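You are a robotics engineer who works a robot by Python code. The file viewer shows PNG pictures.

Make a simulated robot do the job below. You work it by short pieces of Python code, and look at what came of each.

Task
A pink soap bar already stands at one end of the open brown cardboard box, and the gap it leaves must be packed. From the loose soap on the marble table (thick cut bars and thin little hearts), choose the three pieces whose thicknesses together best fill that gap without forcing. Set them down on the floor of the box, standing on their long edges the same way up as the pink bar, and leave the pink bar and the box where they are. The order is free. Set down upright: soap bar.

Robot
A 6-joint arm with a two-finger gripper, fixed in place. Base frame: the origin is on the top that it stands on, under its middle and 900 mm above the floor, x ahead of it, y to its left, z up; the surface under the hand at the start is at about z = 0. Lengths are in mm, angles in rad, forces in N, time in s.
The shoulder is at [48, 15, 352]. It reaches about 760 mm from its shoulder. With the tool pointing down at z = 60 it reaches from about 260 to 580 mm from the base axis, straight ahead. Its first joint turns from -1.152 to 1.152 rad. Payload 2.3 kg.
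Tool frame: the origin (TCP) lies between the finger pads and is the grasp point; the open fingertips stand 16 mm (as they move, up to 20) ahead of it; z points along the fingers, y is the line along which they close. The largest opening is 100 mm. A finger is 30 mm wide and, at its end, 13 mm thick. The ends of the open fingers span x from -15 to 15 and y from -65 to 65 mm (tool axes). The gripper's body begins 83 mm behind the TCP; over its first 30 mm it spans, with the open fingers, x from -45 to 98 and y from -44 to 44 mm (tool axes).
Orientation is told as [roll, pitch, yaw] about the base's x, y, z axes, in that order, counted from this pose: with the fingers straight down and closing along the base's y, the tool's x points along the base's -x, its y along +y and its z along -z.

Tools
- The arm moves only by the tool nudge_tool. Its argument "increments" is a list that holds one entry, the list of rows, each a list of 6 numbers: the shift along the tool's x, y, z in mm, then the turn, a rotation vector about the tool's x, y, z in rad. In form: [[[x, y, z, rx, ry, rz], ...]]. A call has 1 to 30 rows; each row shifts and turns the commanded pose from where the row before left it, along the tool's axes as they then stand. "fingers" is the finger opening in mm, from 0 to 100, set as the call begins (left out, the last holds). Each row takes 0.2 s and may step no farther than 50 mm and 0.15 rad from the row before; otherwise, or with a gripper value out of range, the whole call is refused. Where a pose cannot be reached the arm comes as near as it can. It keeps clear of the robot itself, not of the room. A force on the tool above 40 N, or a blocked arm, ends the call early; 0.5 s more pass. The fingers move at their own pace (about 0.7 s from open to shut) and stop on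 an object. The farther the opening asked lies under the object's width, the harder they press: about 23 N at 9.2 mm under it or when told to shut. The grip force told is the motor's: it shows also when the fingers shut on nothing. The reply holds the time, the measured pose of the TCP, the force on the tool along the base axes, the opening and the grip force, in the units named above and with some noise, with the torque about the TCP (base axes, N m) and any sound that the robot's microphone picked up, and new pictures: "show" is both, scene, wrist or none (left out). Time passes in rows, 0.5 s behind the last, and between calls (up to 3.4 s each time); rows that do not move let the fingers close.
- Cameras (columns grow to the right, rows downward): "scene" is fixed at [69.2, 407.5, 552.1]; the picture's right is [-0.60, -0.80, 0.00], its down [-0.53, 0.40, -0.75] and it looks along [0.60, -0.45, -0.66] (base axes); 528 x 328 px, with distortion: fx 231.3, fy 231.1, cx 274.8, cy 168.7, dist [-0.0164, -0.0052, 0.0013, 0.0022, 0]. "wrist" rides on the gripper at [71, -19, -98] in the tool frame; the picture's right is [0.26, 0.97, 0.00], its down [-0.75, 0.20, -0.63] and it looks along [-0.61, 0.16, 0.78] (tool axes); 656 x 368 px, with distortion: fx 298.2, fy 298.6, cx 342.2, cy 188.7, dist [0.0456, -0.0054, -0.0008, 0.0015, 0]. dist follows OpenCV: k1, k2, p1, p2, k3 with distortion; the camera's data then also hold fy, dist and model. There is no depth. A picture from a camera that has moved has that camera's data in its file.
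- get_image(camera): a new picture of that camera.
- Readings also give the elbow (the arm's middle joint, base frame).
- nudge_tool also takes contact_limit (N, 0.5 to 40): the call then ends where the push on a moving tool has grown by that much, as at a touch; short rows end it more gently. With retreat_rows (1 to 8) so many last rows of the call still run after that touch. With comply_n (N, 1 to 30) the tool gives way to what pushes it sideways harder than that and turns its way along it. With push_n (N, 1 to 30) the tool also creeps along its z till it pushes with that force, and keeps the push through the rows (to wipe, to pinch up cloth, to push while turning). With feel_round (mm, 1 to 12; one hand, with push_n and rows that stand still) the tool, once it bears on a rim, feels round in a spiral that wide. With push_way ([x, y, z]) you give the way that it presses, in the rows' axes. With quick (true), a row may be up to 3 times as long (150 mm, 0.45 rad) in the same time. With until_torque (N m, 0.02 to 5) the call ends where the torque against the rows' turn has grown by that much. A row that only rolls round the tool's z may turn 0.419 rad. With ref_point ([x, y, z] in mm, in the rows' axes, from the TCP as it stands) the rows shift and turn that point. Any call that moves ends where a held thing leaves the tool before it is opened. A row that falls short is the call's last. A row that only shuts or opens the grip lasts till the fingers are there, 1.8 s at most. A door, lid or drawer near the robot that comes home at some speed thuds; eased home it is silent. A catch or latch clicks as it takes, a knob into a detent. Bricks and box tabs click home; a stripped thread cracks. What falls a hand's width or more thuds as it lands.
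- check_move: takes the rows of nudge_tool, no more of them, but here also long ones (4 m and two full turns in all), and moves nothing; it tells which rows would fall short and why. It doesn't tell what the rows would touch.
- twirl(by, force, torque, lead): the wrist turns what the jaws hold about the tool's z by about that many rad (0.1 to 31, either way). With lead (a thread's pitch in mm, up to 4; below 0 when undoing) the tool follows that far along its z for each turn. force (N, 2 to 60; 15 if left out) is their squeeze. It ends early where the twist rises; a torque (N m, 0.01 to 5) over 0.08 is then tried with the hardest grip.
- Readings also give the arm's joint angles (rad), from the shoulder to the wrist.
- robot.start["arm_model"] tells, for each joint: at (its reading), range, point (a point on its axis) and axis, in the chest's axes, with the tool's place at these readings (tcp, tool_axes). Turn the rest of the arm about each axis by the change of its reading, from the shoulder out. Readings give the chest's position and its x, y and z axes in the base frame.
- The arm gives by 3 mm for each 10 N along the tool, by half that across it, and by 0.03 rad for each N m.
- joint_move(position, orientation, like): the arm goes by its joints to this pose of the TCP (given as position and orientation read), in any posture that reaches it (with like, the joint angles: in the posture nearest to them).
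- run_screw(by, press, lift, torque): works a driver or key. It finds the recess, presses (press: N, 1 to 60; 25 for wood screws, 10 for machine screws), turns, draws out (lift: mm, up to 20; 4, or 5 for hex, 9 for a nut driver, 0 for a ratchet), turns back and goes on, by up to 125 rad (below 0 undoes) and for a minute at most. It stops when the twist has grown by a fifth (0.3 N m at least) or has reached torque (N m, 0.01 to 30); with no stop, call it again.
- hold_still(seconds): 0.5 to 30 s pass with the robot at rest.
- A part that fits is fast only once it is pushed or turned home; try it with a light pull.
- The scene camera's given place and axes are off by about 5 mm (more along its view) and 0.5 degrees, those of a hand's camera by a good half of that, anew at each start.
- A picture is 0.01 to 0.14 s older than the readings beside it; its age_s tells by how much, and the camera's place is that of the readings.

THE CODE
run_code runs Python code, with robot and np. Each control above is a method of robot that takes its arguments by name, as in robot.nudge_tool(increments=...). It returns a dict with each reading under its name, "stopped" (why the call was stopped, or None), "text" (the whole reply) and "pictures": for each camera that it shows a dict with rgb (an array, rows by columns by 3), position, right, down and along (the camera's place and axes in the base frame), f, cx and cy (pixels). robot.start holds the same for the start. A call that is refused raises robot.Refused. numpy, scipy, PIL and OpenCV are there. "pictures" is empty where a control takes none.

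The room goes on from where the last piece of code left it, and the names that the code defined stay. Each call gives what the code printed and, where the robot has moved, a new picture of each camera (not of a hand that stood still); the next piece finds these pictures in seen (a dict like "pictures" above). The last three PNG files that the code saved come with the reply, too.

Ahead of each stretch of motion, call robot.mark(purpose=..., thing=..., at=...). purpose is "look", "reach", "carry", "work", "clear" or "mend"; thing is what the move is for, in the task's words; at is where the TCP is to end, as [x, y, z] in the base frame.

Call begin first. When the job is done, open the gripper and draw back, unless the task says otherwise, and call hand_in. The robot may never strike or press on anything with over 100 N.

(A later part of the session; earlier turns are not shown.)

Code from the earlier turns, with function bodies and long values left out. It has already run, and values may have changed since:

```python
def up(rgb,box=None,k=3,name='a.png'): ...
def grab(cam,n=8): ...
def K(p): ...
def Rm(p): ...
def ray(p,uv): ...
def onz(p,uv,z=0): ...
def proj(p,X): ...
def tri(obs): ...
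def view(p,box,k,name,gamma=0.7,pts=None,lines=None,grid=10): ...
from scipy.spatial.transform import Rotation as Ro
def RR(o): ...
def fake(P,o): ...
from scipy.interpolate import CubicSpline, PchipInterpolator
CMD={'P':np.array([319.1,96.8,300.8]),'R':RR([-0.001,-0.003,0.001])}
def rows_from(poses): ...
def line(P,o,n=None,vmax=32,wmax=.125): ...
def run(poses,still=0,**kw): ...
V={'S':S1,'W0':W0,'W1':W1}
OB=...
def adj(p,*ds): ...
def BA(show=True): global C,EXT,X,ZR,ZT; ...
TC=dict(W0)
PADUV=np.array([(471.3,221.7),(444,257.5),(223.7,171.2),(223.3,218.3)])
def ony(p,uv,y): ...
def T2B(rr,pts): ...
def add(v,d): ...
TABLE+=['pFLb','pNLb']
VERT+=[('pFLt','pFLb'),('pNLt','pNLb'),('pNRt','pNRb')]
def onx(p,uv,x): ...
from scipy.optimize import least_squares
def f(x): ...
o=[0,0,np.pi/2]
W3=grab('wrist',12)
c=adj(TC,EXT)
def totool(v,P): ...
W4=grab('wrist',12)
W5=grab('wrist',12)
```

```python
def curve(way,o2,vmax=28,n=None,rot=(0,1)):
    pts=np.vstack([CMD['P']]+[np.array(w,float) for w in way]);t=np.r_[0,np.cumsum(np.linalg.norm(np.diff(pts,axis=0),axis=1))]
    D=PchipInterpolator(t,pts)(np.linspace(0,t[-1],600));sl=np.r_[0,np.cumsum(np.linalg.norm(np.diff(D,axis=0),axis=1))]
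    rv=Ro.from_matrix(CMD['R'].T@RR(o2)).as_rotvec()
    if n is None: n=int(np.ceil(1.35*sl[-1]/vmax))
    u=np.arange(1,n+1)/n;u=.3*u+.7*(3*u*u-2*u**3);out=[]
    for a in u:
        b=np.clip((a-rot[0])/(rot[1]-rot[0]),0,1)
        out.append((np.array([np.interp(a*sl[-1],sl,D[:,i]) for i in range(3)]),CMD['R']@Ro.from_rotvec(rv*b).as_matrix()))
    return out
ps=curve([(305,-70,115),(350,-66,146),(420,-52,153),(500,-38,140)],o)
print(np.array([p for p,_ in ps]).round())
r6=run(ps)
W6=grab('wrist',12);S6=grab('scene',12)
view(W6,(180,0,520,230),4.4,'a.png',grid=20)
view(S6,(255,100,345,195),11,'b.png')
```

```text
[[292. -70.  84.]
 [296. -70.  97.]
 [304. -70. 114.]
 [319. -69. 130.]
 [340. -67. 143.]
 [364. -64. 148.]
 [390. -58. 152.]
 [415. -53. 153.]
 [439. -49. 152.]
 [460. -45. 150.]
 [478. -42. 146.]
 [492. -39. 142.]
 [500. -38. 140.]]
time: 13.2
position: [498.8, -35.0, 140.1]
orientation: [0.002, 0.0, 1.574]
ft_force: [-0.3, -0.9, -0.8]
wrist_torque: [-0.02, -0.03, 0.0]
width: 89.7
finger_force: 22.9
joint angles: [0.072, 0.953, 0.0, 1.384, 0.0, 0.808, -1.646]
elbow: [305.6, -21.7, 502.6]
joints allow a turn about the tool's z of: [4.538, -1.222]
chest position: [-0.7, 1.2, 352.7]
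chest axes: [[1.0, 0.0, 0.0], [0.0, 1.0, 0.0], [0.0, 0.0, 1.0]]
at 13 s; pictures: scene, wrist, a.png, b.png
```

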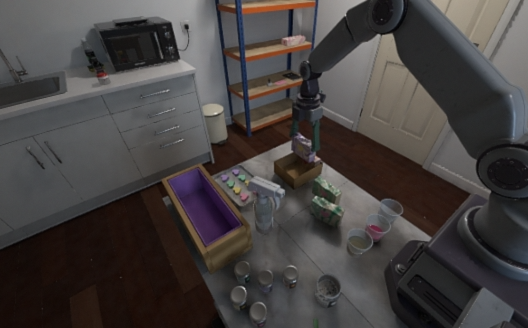

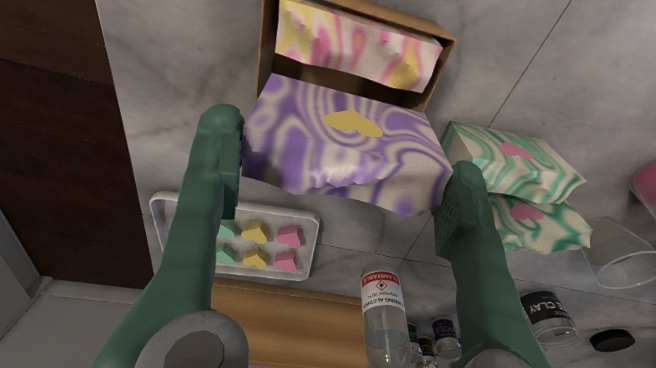

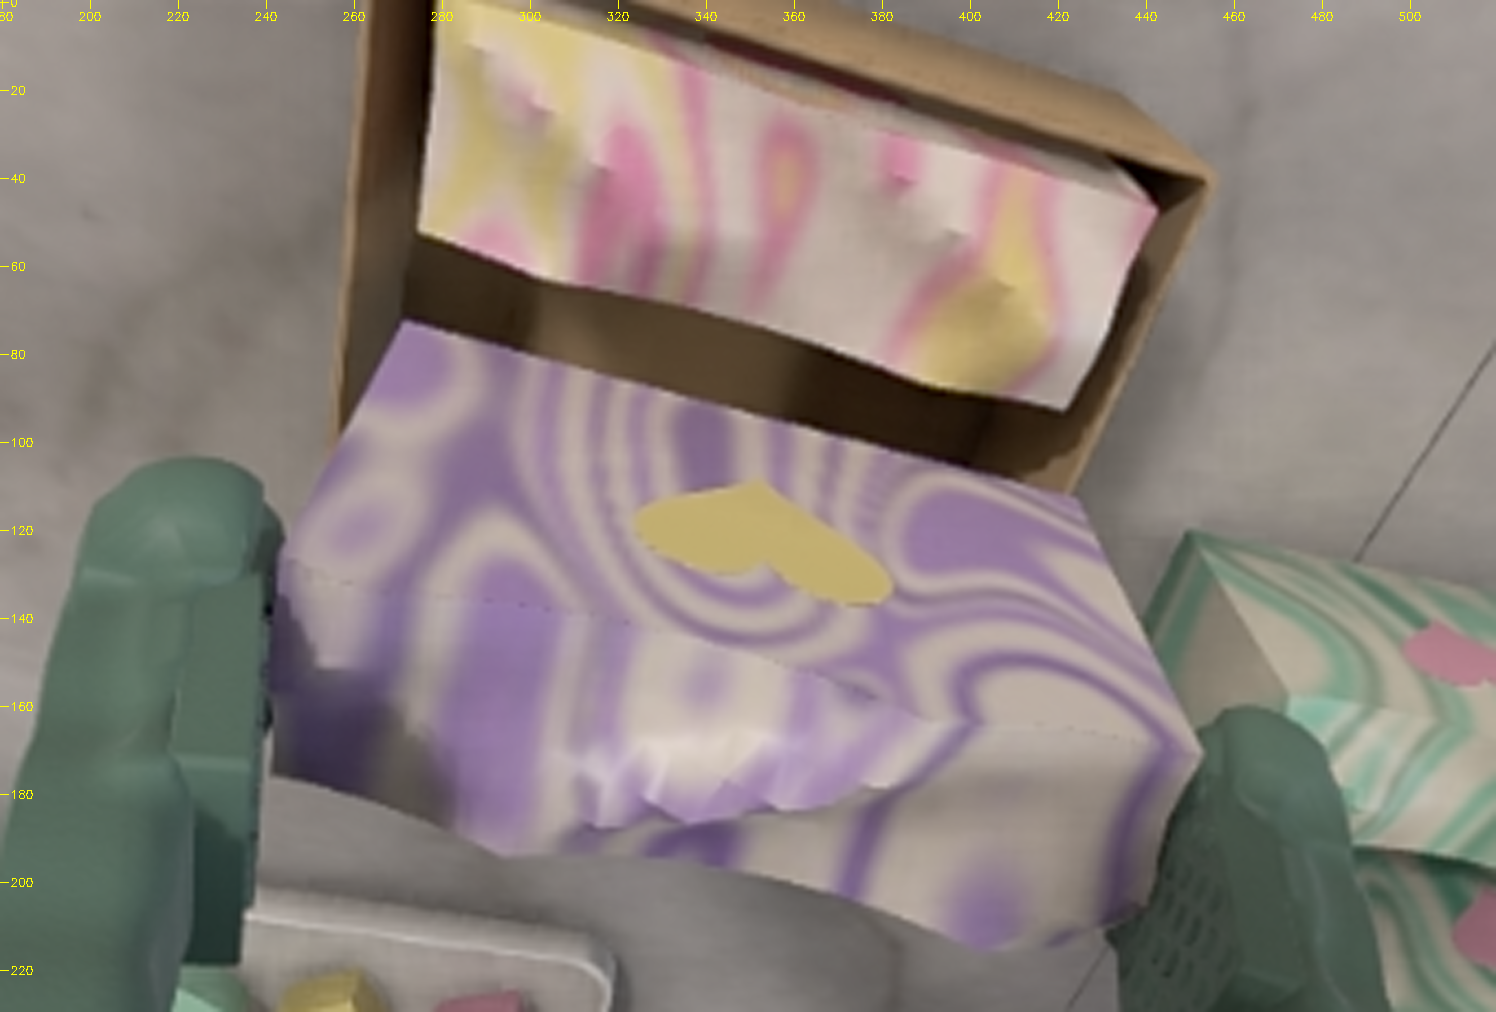

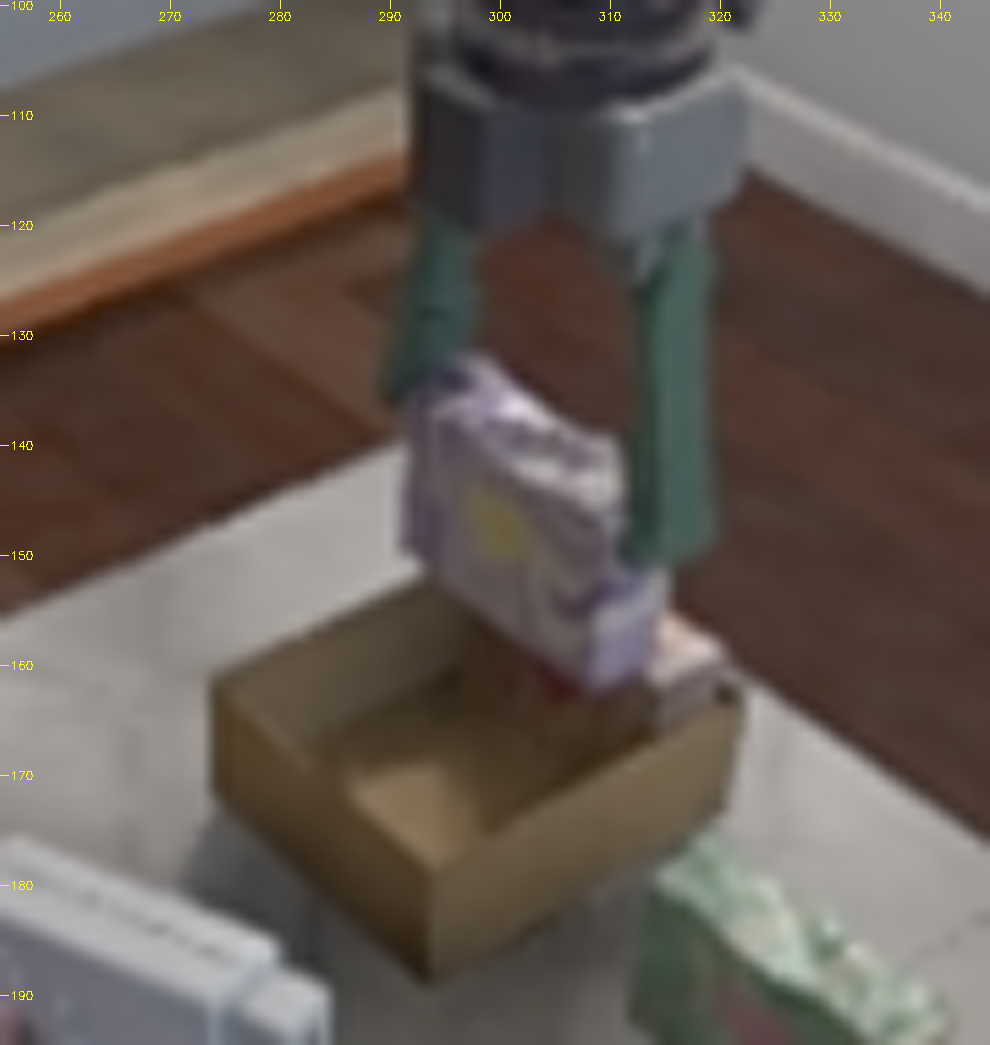

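```python
V['W6']=W6
OB['pNRt'].pop('W3',None)
add('W6',{'NLt':(456,39.3),'NLb':(434.5,20),'kNLt':(442.7,47),'kNRt':(421.8,92.8),'kFRt':(274.3,52),'g1FLb':(450,120),'g1FLt':(472.5,157.5)})
TABLE+=['g1FLb'];VERT+=[('g1FLt','g1FLb')]
BA(False);c=adj(TC,EXT)
for n in ('NLt','NLb','FLt','NRt','FRt','kNLt','kNRt','kFRt','g1FLb','g1FLt'): print(n,X[n],totool('W6',X[n]),{k:np.round(proj(C[k],X[n])[0]-u,1).tolist() for k,u in OB[n].items()})
print('rim',onz(C['W6'],[(261.8,5),(255,95),(263.8,5),(257,95),(424.5,108),(421.5,108)],ZR))
def held(uvF,uvN,Lb=88.0):
    zs=np.linspace(55,75,201);d=[np.linalg.norm(np.diff(onz(c,[uvF,uvN],z),axis=0)) for z in zs];z=zs[np.argmin(np.abs(np.array(d)-Lb))];return onz(c,[uvF,uvN],z)
print(held((273.5,69.3),(425.3,110.5)),held((271,71.8),(424.3,112.5)))
print(C['W6']['position'],W6['position'],'TCP',C['W6']['position']-c['position']@Rm(c).T@Rm(C['W6']))
```

```text
cost 37.608654610719185 scene [ 3.68  1.47 -6.69] [-2.24 -1.02  1.89] ext [-0.89 -2.12 -1.67] [ 0.2  -3.64  0.71] zt 2.194264423067693 2.451969669337783 rim 51.70550512807358 2.422415750316717
W0 [-0.02 -0.11  0.14] [ 0.41 -0.59 -0.58]
W1 [ 0.16  0.12 -0.28] [-1.27  0.38  0.4 ]
W2 [ 0.48 -0.06  0.21] [ 1.58  0.   -0.09]
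W3 [-0.74  0.01 -0.25] [-0.34 -1.05  0.74]
W6 [-0.03 -0.15  0.12] [-0.28 -0.26 -0.15]
NLt [445.71 -85.13  51.74] [48.53 51.87 89.45] {'S': [0.0, -0.3], 'W0': [-0.1, 0.5], 'W1': [0.2, -0.4], 'W6': [-0.1, -0.2]}
NLb [446.21 -85.45   1.96] [ 48.95  51.37 139.23] {'S': [0.4, 0.2], 'W0': [-0.3, 0.2], 'W1': [-0.1, 0.2], 'W6': [0.3, 0.5]}
FLt [553.43 -85.34  51.71] [ 49.01 -55.85  89.49] {'W1': [-0.0, 0.0]}
NRt [445.23  43.4   51.67] [-80.    52.02  89.76] {'S': [0.3, 0.1], 'W0': [-0.1, -0.1], 'W1': [-0.1, 0.2], 'W2': [-0.1, 0.1]}
FRt [552.51  42.99  51.71] [-79.31 -55.27  89.73] {'S': [0.0, -0.4], 'W0': [0.0, -0.2], 'W1': [-0.0, -0.0]}
kNLt [455.58 -81.66  64.49] [45.06 41.99 76.71] {'S': [-0.0, -0.3], 'W1': [0.2, -0.0], 'W6': [0.0, -0.0]}
kNRt [455.25 -55.46  63.15] [18.86 42.24 78.1 ] {'S': [0.2, -0.7], 'W1': [0.1, -0.1], 'W6': [-0.0, -0.0]}
kFRt [543.26 -55.74  64.12] [ 19.36 -45.76  77.14] {'S': [0.3, -0.3], 'W1': [0.1, -0.1], 'W6': [-0.1, 0.0]}
g1FLb [400.3  -21.07   2.28] [-15.55  97.12 139.02] {'W2': [0.1, 0.1], 'W6': [-0.3, -0.3]}
g1FLt [400.52 -21.06  61.06] [-15.68  96.89  80.24] {'S': [0.1, -0.0], 'W0': [0.3, -0.4], 'W1': [-0.0, -0.4], 'W2': [-0.3, 0.1], 'W6': [0.1, -0.0]}
rim [[553.99 -73.4   51.71]
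 [553.95 -22.92  51.71]
 [552.96 -73.69  51.71]
 [552.72 -23.26  51.71]
 [445.04 -43.01  51.71]
 [446.94 -42.51  51.71]]
[[ 14.1  -43.66  66.1 ]
 [ 13.45  44.33  66.1 ]] [[ 13.2  -44.52  64.1 ]
 [ 12.92  43.5   64.1 ]]
[ 518.91 -109.91  239.47] [ 517.3 -107.5  239.7] TCP [497.44 -36.63 141.28]
at 13 s; pictures: none, as the robot has not moved
```

```python
robot.mark(purpose='carry',thing='purple soap bar',at=[500.7,-39.2,66.5])
r7=run(line([500.7,-39.2,75],o,n=6))
W7=grab('wrist',12)
view(W7,(180,0,540,230),4.2,'a.png',grid=20)
```

```text
time: 14.9
position: [499.6, -38.0, 75.4]
orientation: [0.002, 0.0, 1.574]
ft_force: [-0.1, -0.2, -1.6]
wrist_torque: [0.01, -0.01, 0.0]
width: 89.7
finger_force: 22.9
joint angles: [0.075, 1.114, 0.0, 1.347, 0.002, 0.682, -1.649]
elbow: [330.2, -24.8, 458.7]
joints allow a turn about the tool's z of: [4.538, -1.222]
chest position: [-0.7, 1.2, 352.7]
chest axes: [[1.0, 0.0, 0.0], [0.0, 1.0, 0.0], [0.0, 0.0, 1.0]]
at 15 s; pictures: scene, wrist, a.png
```

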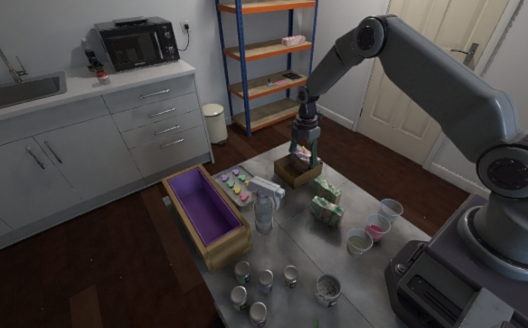

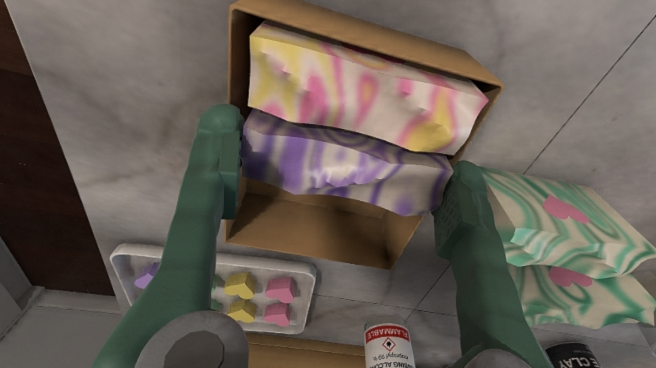

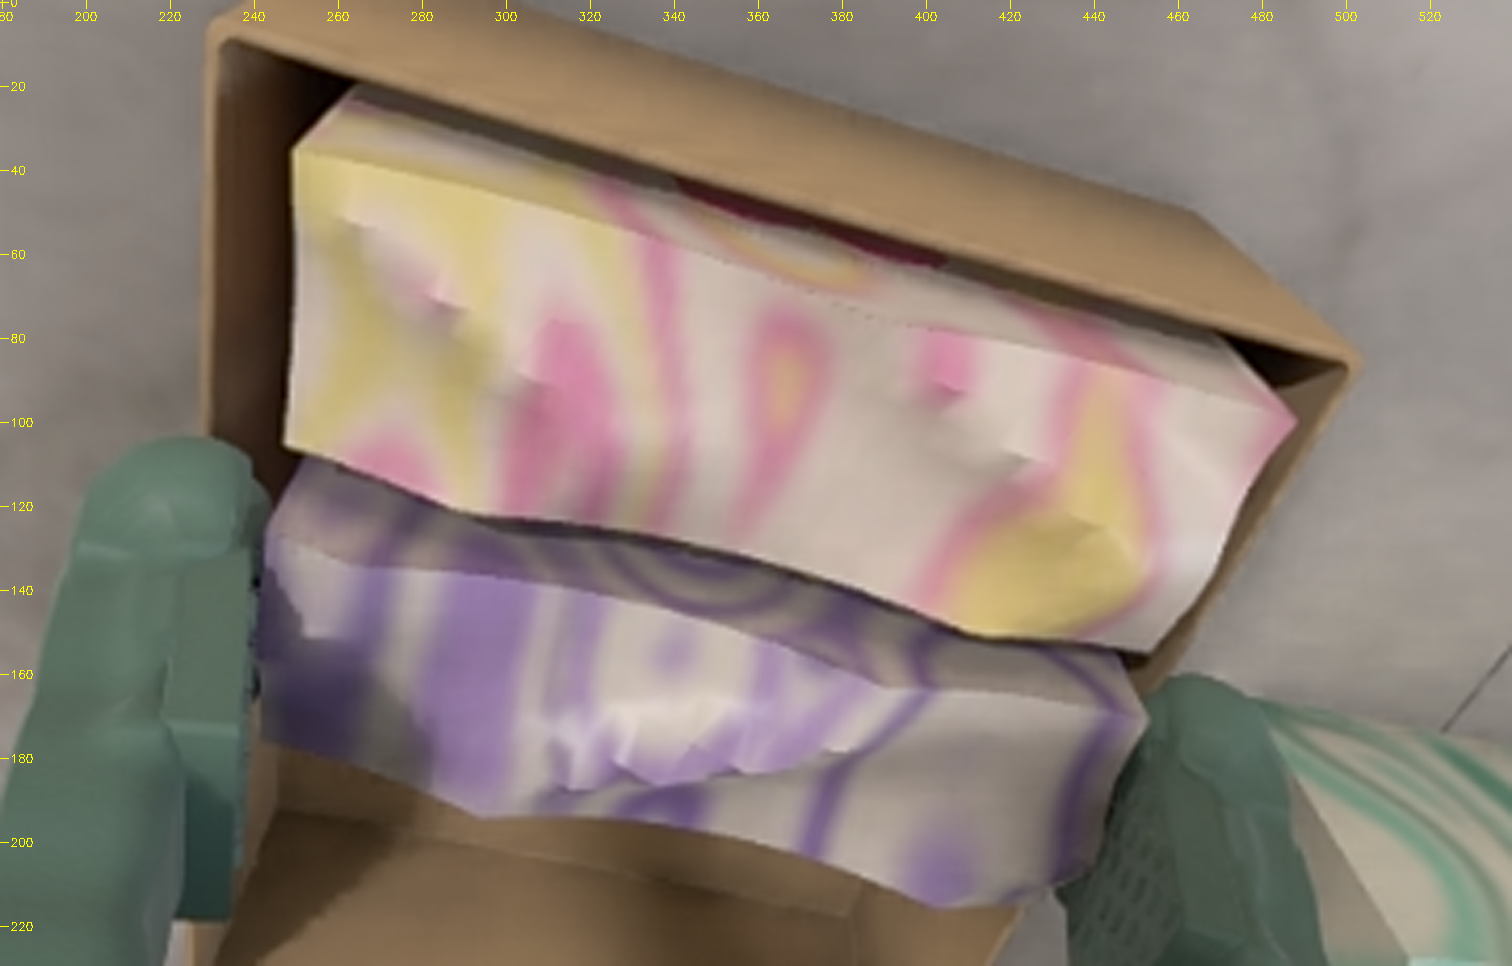

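```python
V['W7']=W7
add('W7',{'NLt':(504.3,85),'NLb':(464.5,50),'FLt':(228.7,5.3),'kFLt':(249,35),'kNLt':(488.5,100),'kNRt':(453.8,155.2),'kFRt':(246.8,105.3),'NRt':(391,269.5),'FRt':(224.5,242)})
BA(False);c=adj(TC,EXT)
for n in ('NLt','NLb','FLt','NRt','FRt','kNLt','kFLt','kNRt','kFRt'): print(n,X[n],totool('W7',X[n]),np.round(proj(C['W7'],X[n])[0]-OB[n]['W7'],1))
view(W7,(205,170,445,285),6,'a.png',grid=10)
```

```text
cost 40.3333773446346 scene [ 3.89  1.35 -6.8 ] [-2.17 -1.4   2.29] ext [-1.07 -2.26 -1.69] [-0.52 -3.37  1.16] zt 2.2838214374850683 2.425732017055909 rim 51.75103051940021 2.4065660530729938
W0 [-0.04 -0.14  0.07] [ 0.31 -0.59 -0.7 ]
W1 [ 0.17  0.1  -0.18] [-1.35  0.48  0.23]
W2 [ 0.52 -0.07  0.23] [ 1.72 -0.09 -0.34]
W3 [-0.71  0.01 -0.22] [-0.29 -1.06  0.57]
W6 [ 0.04 -0.27  0.13] [-0.22 -0.56  0.68]
W7 [-0.13  0.15 -0.1 ] [-0.38  0.39  0.07]
NLt [445.69 -85.14  51.81] [46.7  53.01 23.4 ] [-0.1 -0.1]
NLb [446.26 -85.36   2.06] [47.09 52.42 73.14] [ 0.1 -0.1]
FLt [553.86 -84.84  51.75] [ 46.68 -55.17  23.43] [ 0.1 -0.1]
NRt [445.2   43.21  51.71] [-81.65  53.17  23.92] [-0.2  0.2]
FRt [553.35  43.05  51.73] [-81.21 -54.98  23.88] [ 0.2 -0. ]
kNLt [455.68 -81.64  64.51] [43.19 43.01 10.71] [ 0.1 -0.1]
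kFLt [543.05 -82.04  68.24] [ 43.8  -44.36   6.96] [-0.  0.]
kNRt [455.3  -55.58  63.1 ] [17.13 43.32 12.2 ] [-0.1  0.1]
kFRt [543.35 -55.92  63.91] [ 17.69 -44.73  11.37] [-0.   0.2]
at 15 s; pictures: a.png
```

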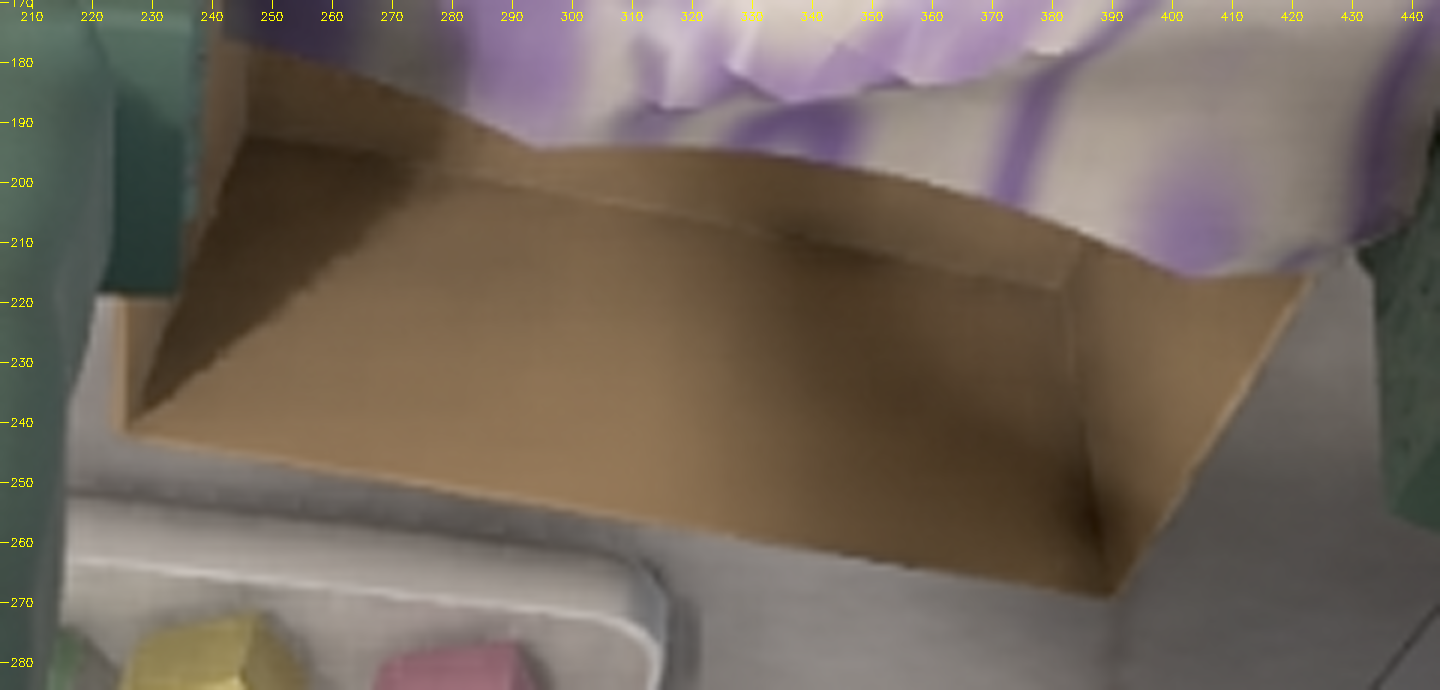

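```python
for z in (3,4,5,6): print(onz(C['W7'],[(245.7,192.3),(381.7,217.7)],z))
def down(d,step=1.0):
    n=int(np.ceil(d/step));return [(CMD['P']-[0,0,d*(i+1)/n],CMD['R']) for i in range(n)]
PRE=dict(CMD)
r8=run(down(10),contact_limit=2.5)
W8=grab('wrist',12)
view(W8,(180,0,540,290),4.2,'a.png',grid=20)
```

```text
[[552.85  44.16   3.  ]
 [446.4   42.92   3.  ]]
[[552.66  43.24   4.  ]
 [446.84  42.01   4.  ]]
[[552.47  42.33   5.  ]
 [447.27  41.1    5.  ]]
[[552.28  41.41   6.  ]
 [447.71  40.19   6.  ]]
time: 17.0
position: [499.6, -37.6, 68.6]
orientation: [0.002, 0.0, 1.574]
ft_force: [-0.2, -0.1, 0.5]
wrist_torque: [0.01, 0.0, 0.01]
width: 89.7
finger_force: 23.1
joint angles: [0.077, 1.129, 0.0, 1.339, 0.002, 0.675, -1.651]
elbow: [329.5, -25.2, 454.0]
joints allow a turn about the tool's z of: [4.538, -1.222]
chest position: [-0.7, 1.2, 352.7]
chest axes: [[1.0, 0.0, 0.0], [0.0, 1.0, 0.0], [0.0, 0.0, 1.0]]
stopped in row 8: the force on the tool changed by as much as was asked; the commanded pose now lies on the row's line, as far along as the tool got
at 17 s; pictures: scene, wrist, a.png
```

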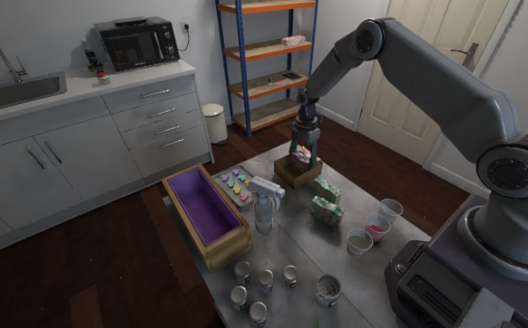

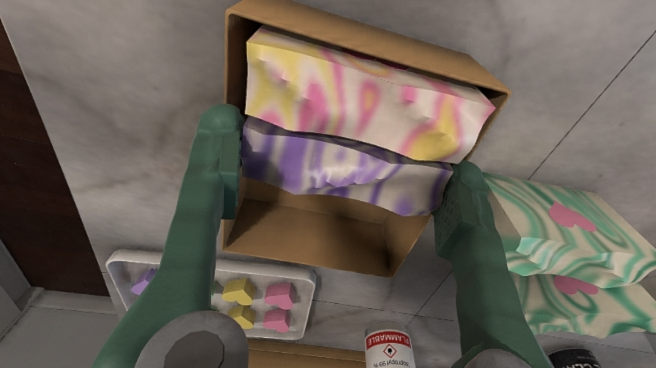

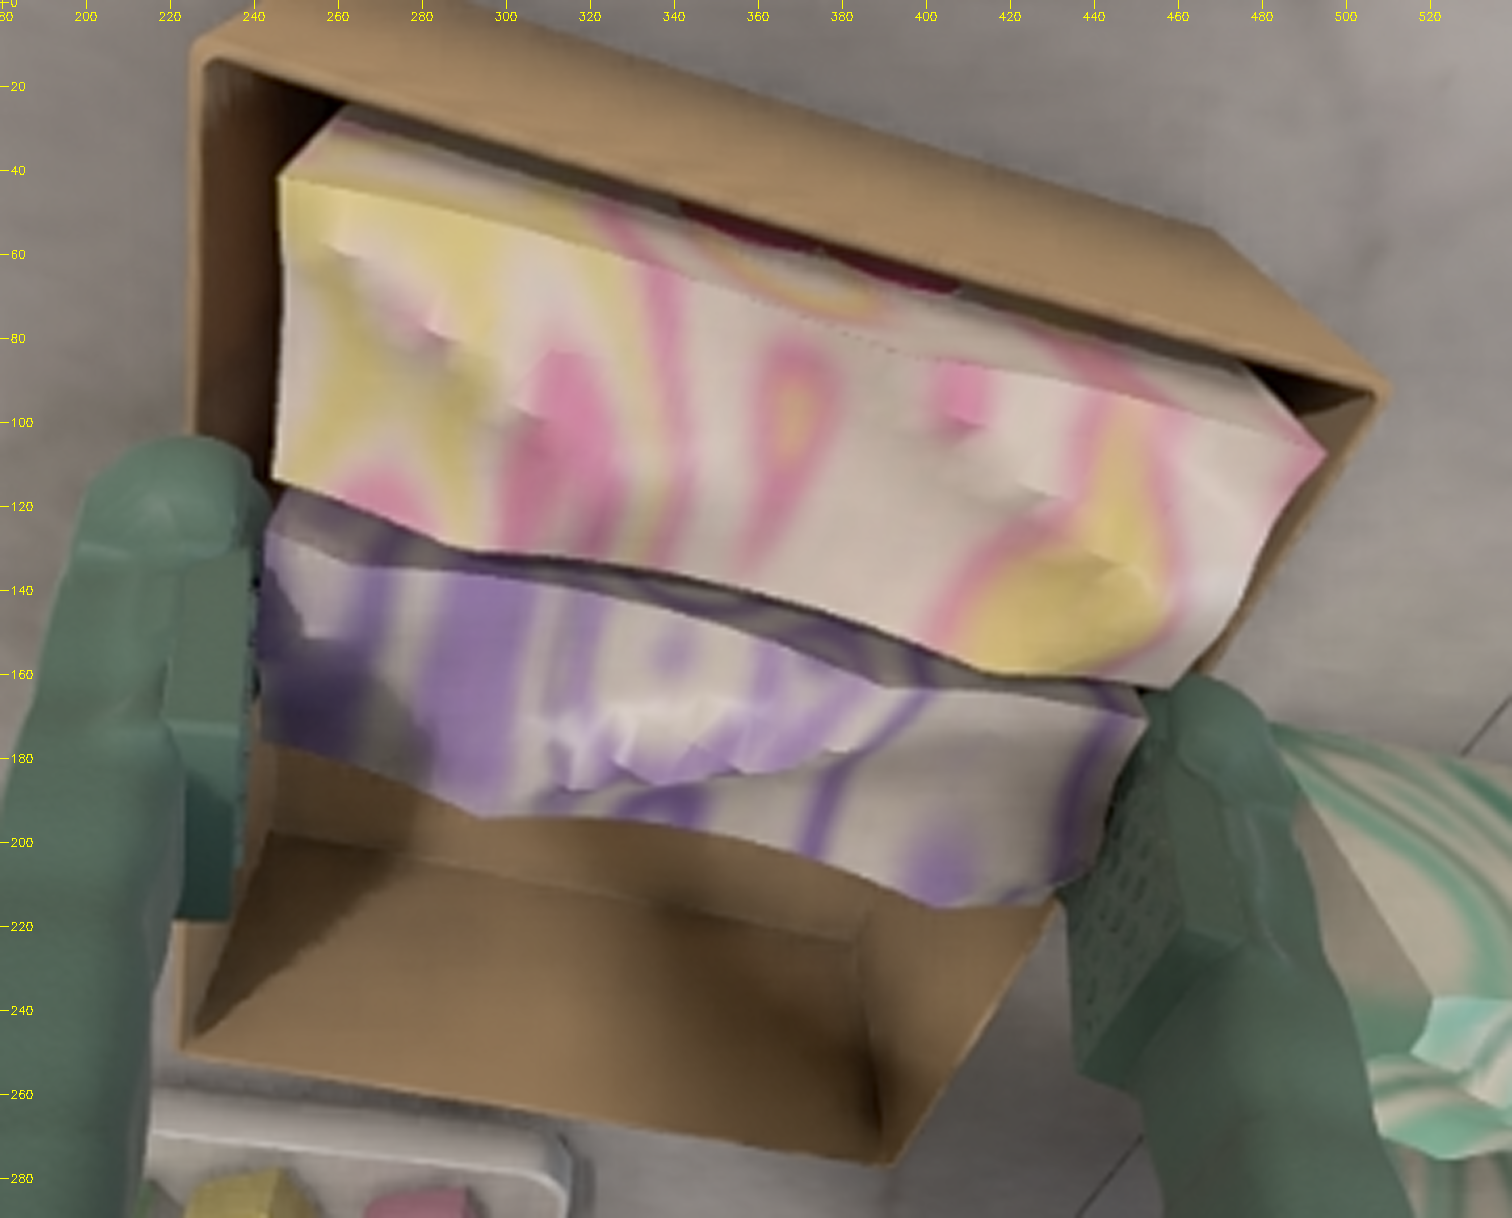

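```python
CMD['P']=np.array([PRE['P'][0],PRE['P'][1],68.6]);CMD['R']=PRE['R']
def pnp(p,d):
    p0=adj(p,EXT);ns=list(d)
    f=lambda x:np.r_[((proj(adj(p0,x),[X[n] for n in ns])-np.array([d[n] for n in ns]))/.4).ravel(),x/[1,1,1,.003,.003,.003]]
    so=least_squares(f,np.zeros(6),x_scale='jac');print('pnp',so.x[:3],so.x[3:]*1e3,'res',np.abs(so.fun[:-6]).max()*.4);return adj(p0,so.x)
C['W8']=pnp(W8,{'NLt':(511,91.5),'NLb':(468.8,54),'FLt':(225,10.3),'kFLt':(245.7,41.3),'kNLt':(495.5,107.7),'kNRt':(458.7,163.3),'kFRt':(244,113),'NRt':(392.7,277.5),'FRt':(221,249.5)})
for n in ('NLt','NLb','kNRt','kFRt'): print(n,totool('W8',X[n]))
robot.mark(purpose='clear',thing='purple soap bar',at=[500.7,-39.2,100])
r9=run([],still=1,fingers=96)
W9=grab('wrist',12)
view(W9,(180,0,540,290),4.2,'a.png',grid=20)
```

```text
pnp [ 0.78  0.8  -0.1 ] [-1.31  2.09 -1.93] res 1.2703100473464133
NLt [46.37 53.46 17.51]
NLb [46.78 52.82 67.25]
kNRt [16.79 43.77  6.32]
kFRt [ 17.4  -44.28   5.39]
time: 17.6
position: [499.6, -37.6, 68.6]
orientation: [0.002, 0.0, 1.574]
ft_force: [0.3, 0.4, -0.3]
mean force: [0.03, 0.08, 0.16]
wrist_torque: [0.02, 0.02, -0.01]
width: 95.6
finger_force: 0.0
joint angles: [0.077, 1.129, 0.0, 1.339, 0.0, 0.675, -1.651]
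elbow: [329.5, -25.2, 454.0]
joints allow a turn about the tool's z of: [4.538, -1.222]
chest position: [-0.7, 1.2, 352.7]
chest axes: [[1.0, 0.0, 0.0], [0.0, 1.0, 0.0], [0.0, 0.0, 1.0]]
at 18 s; pictures: scene, wrist, a.png
```

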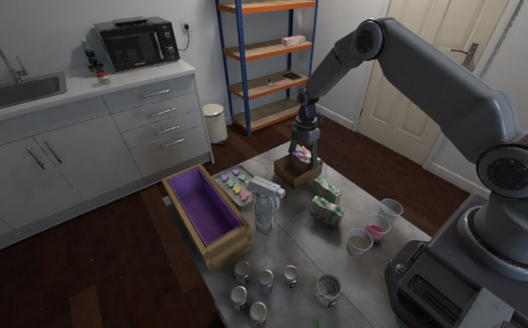

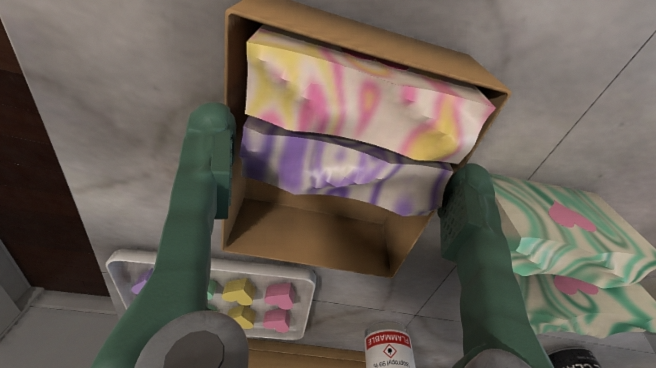

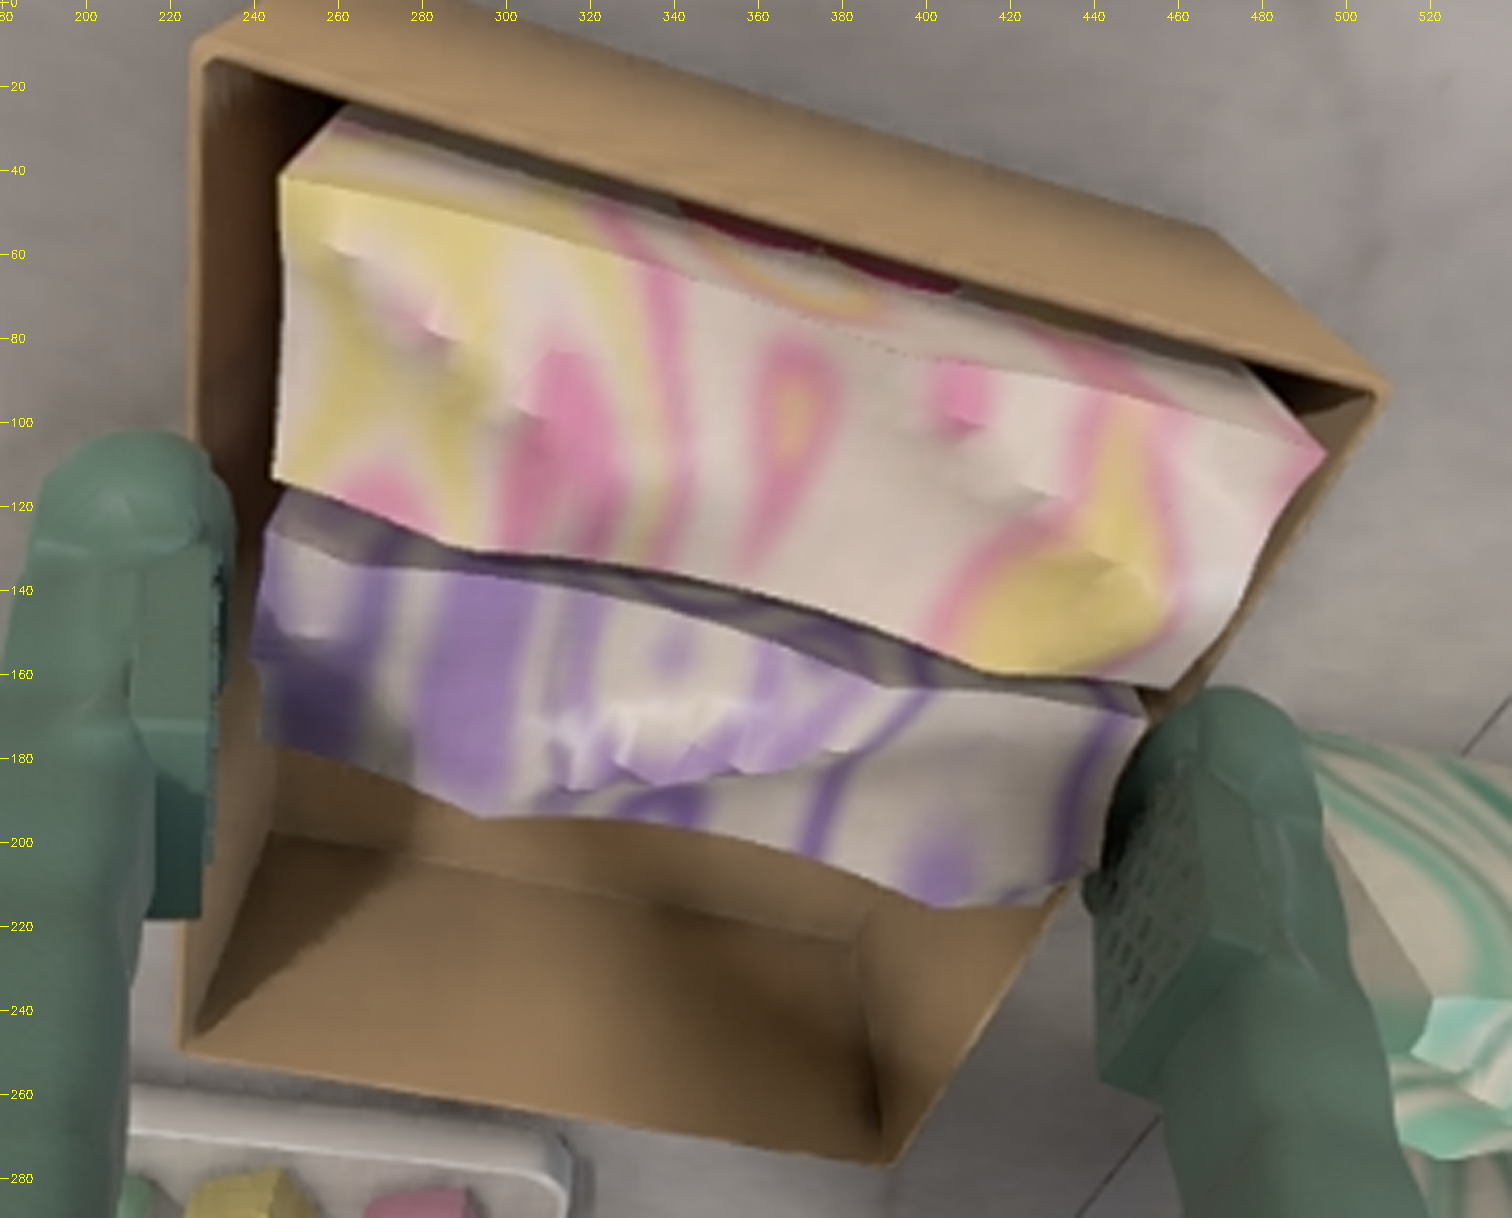

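```python
for g in ('g1','g2'):
    F=(X[g+'FRb']+X[g+'FLb'])/2;N=(X[g+'NRb']+X[g+'NLb'])/2;print(g,(F+N)/2,np.arctan2(*(F-N)[1::-1]),np.linalg.norm(F-N))
F=(X['g1FRb']+X['g1FLb'])/2;N=(X['g1NRb']+X['g1NLb'])/2;G1=(F+N)/2;a1=np.arctan2(*(F-N)[1::-1])
o1=[0,0,np.pi/2+a1-.003]
robot.mark(purpose='reach',thing='green soap bar',at=[float(G1[0]),float(G1[1]),65])
ps=curve([(499.5,-39.2,92),(470,-33,113),(390,-16,112),(G1[0]+.8,G1[1]-.5,92)],o1,rot=(.2,.9),vmax=32)
print(np.array([p for p,_ in ps]).round())
r10=run(ps,fingers=100)
W10=grab('wrist',12)
view(W10,(240,35,470,215),6.5,'a.png',grid=10)
```

```text
g1 [355.91  -9.83   2.3 ] 0.03700974638379965 87.22185749855507
g2 [303.06  45.1    2.31] 0.306886333804303 86.81638118294657
[[500. -39.  81.]
 [494. -38. 101.]
 [471. -33. 113.]
 [441. -27. 113.]
 [411. -20. 112.]
 [384. -15. 111.]
 [366. -12. 100.]
 [357. -10.  92.]]
time: 19.7
position: [355.1, -10.8, 91.3]
orientation: [-0.001, -0.006, 1.605]
ft_force: [-0.4, 0.3, -0.4]
wrist_torque: [0.0, 0.0, -0.02]
width: 99.9
finger_force: 0.0
joint angles: [0.03, 0.808, 0.0, 2.136, 0.019, 0.199, -1.655]
elbow: [283.2, -9.0, 541.1]
joints allow a turn about the tool's z of: [4.712, -1.396]
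chest position: [-0.7, 1.2, 352.7]
chest axes: [[1.0, 0.0, 0.0], [0.0, 1.0, 0.0], [0.0, 0.0, 1.0]]
at 20 s; pictures: scene, wrist, a.png
```

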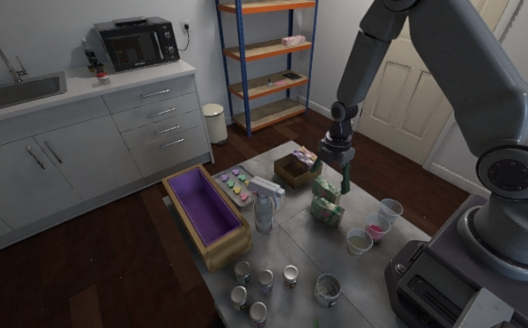

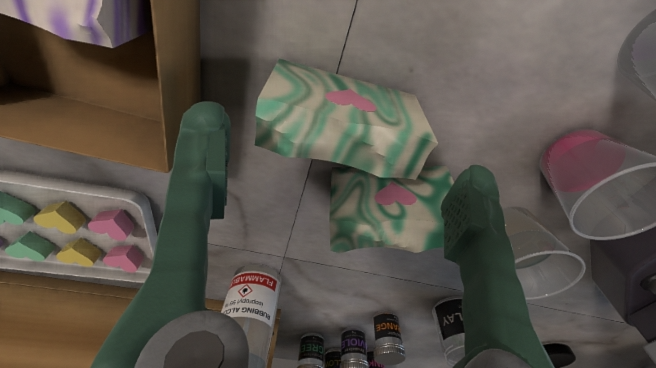

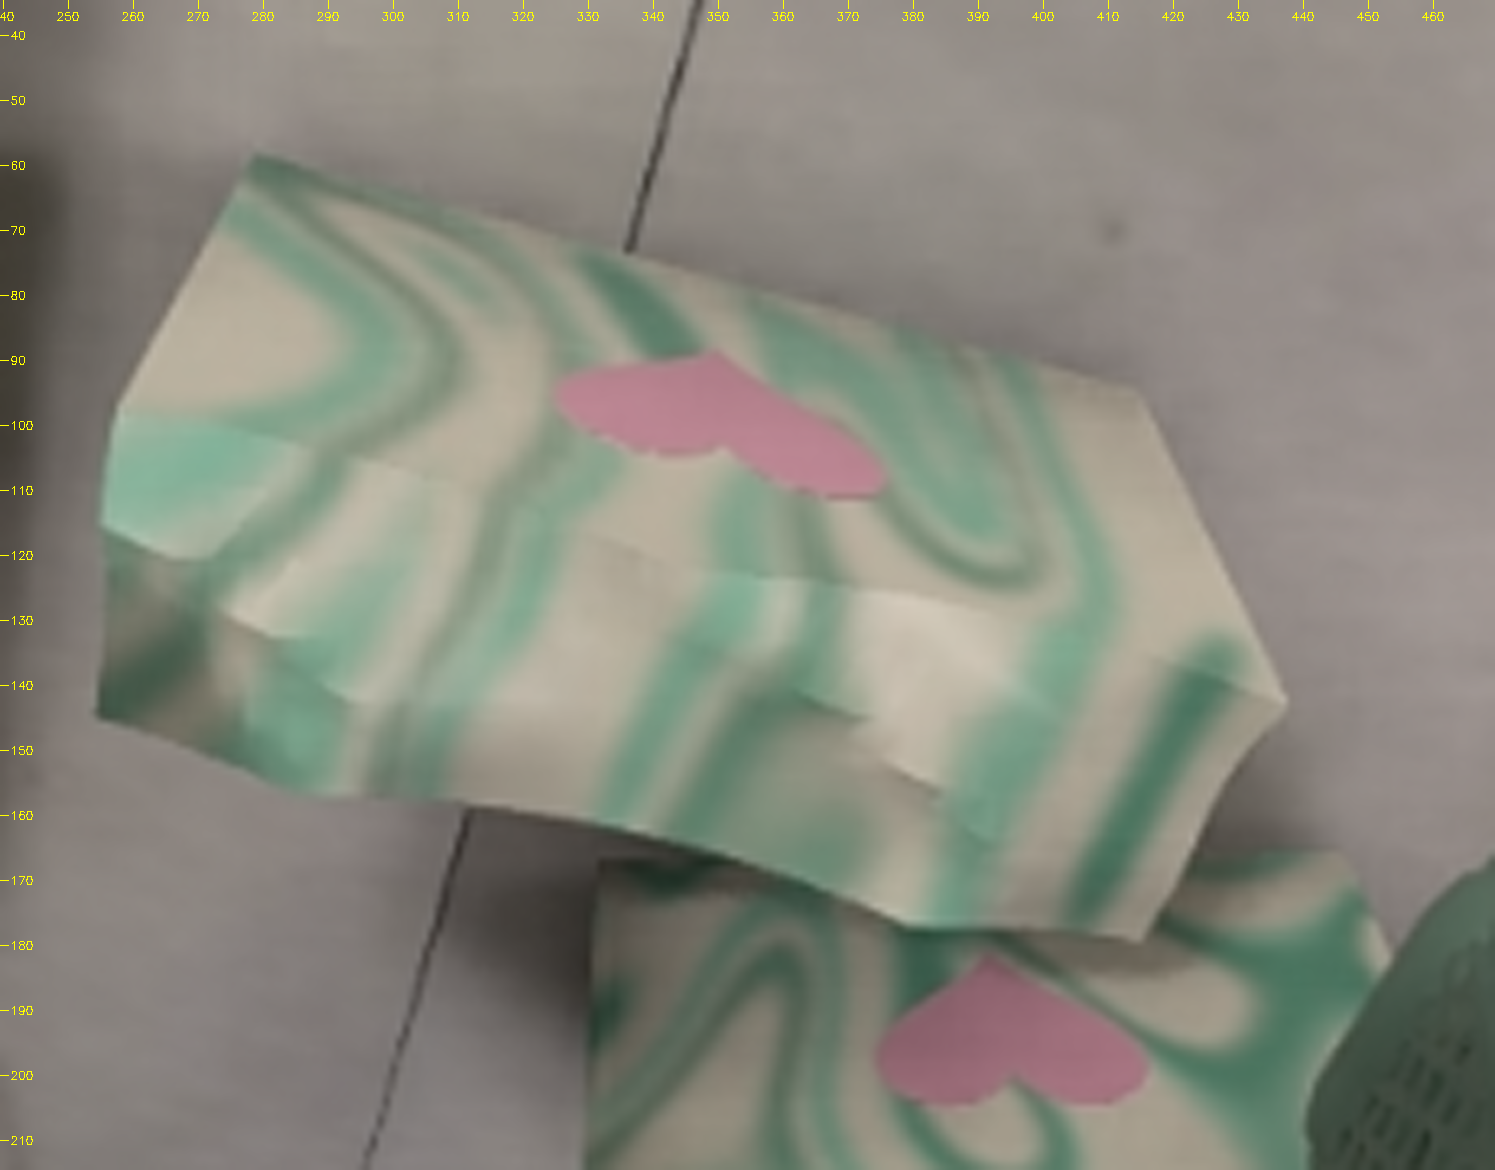

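```python
V['W10']=W10
add('W10',{'g1FLb':(278.7,58),'g1NLb':(415,94.3),'g1FLt':(257.5,97),'g1FRt':(254.2,145),'g1NLt':(437.8,142.5),'g1NRt':(415,179.5),'g2FLb':(331.5,166.8),'g2NLb':(446,165.2)})
BA(False);c=adj(TC,EXT)
for n in ('g1FLb','g1NLb','g1FLt','g1FRt','g1NLt','g1NRt','g2FLb','g2NLb'): print(n,X[n],totool('W10',X[n]),np.round(proj(C['W10'],X[n])[0]-OB[n]['W10'],1))
```

```text
cost 44.30630590162805 scene [ 4.17  1.42 -7.4 ] [-2.26 -1.55  1.75] ext [-1.22 -2.44 -2.1 ] [-0.47 -2.74  0.53] zt 2.1367854295175155 2.4414827298132256 rim 51.64922626887565 2.4270128300965363
W0 [-0.02 -0.15  0.03] [ 0.38 -0.84 -0.49]
W1 [ 0.14  0.11 -0.15] [-1.1   0.04  0.36]
W2 [ 0.84 -0.06  0.42] [1.64 0.22 0.03]
W3 [-0.36  0.03 -0.07] [-0.2  -0.81  0.65]
W6 [ 0.15 -0.22  0.14] [-0.65 -0.11  0.58]
W7 [0.01 0.17 0.06] [-0.39  0.76  0.2 ]
W10 [-0.95 -0.11 -0.52] [ 0.15 -0.42 -1.11]
g1FLb [400.08 -21.27   2.24] [ 12.98 -44.95  90.51] [ 0.1 -0.1]
g1NLb [312.5  -24.65   2.19] [13.34 42.7  90.57] [-0.1 -0. ]
g1FLt [400.23 -21.39  61.  ] [ 12.72 -45.09  31.76] [-0.5  0.2]
g1FRt [398.9    4.55  59.89] [-13.25 -44.65  33.03] [ 0.2 -0.1]
g1NLt [312.45 -24.78  62.62] [13.07 42.76 30.15] [0. 0.]
g1NRt [311.37   1.24  59.17] [-12.94  42.94  33.76] [ 0.  -0.4]
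g2FLb [348.73  45.89   2.16] [-55.91   4.06  91.05] [-0.   0.1]
g2NLb [265.18  19.26   2.16] [-32.17  88.48  90.9 ] [0.3 0.3]
at 20 s; pictures: none, as the robot has not moved
```

```python
T=CMD['P']+[1.0,0,-26.2]
robot.mark(purpose='reach',thing='green soap bar',at=T.tolist())
run(line(T,o1,n=4))
r11=run([],still=2,fingers=77)
W11=grab('wrist',12)
view(W11,(220,50,480,240),5.8,'a.png',grid=10)
```

```text
time: 20.8
position: [357.4, -9.6, 64.6]
orientation: [0.001, -0.006, 1.605]
ft_force: [0.8, 0.2, -0.3]
wrist_torque: [0.05, -0.01, 0.0]
width: 99.9
finger_force: 0.1
joint angles: [0.028, 0.904, 0.0, 2.103, 0.028, 0.136, -1.662]
elbow: [300.0, -6.1, 515.2]
joints allow a turn about the tool's z of: [4.712, -1.396]
chest position: [-0.7, 1.2, 352.7]
chest axes: [[1.0, 0.0, 0.0], [0.0, 1.0, 0.0], [0.0, 0.0, 1.0]]
time: 21.8
position: [357.4, -9.6, 64.7]
orientation: [0.004, -0.003, 1.605]
ft_force: [-0.9, 0.1, 0.9]
mean force: [-0.54, -0.09, 0.19]
wrist_torque: [0.02, 0.0, -0.02]
width: 89.5
finger_force: 23.2
joint angles: [0.028, 0.904, 0.0, 2.103, 0.028, 0.138, -1.662]
elbow: [300.0, -6.1, 515.2]
joints allow a turn about the tool's z of: [4.712, -1.396]
chest position: [-0.7, 1.2, 352.7]
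chest axes: [[1.0, 0.0, 0.0], [0.0, 1.0, 0.0], [0.0, 0.0, 1.0]]
at 22 s; pictures: scene, wrist, a.png
```

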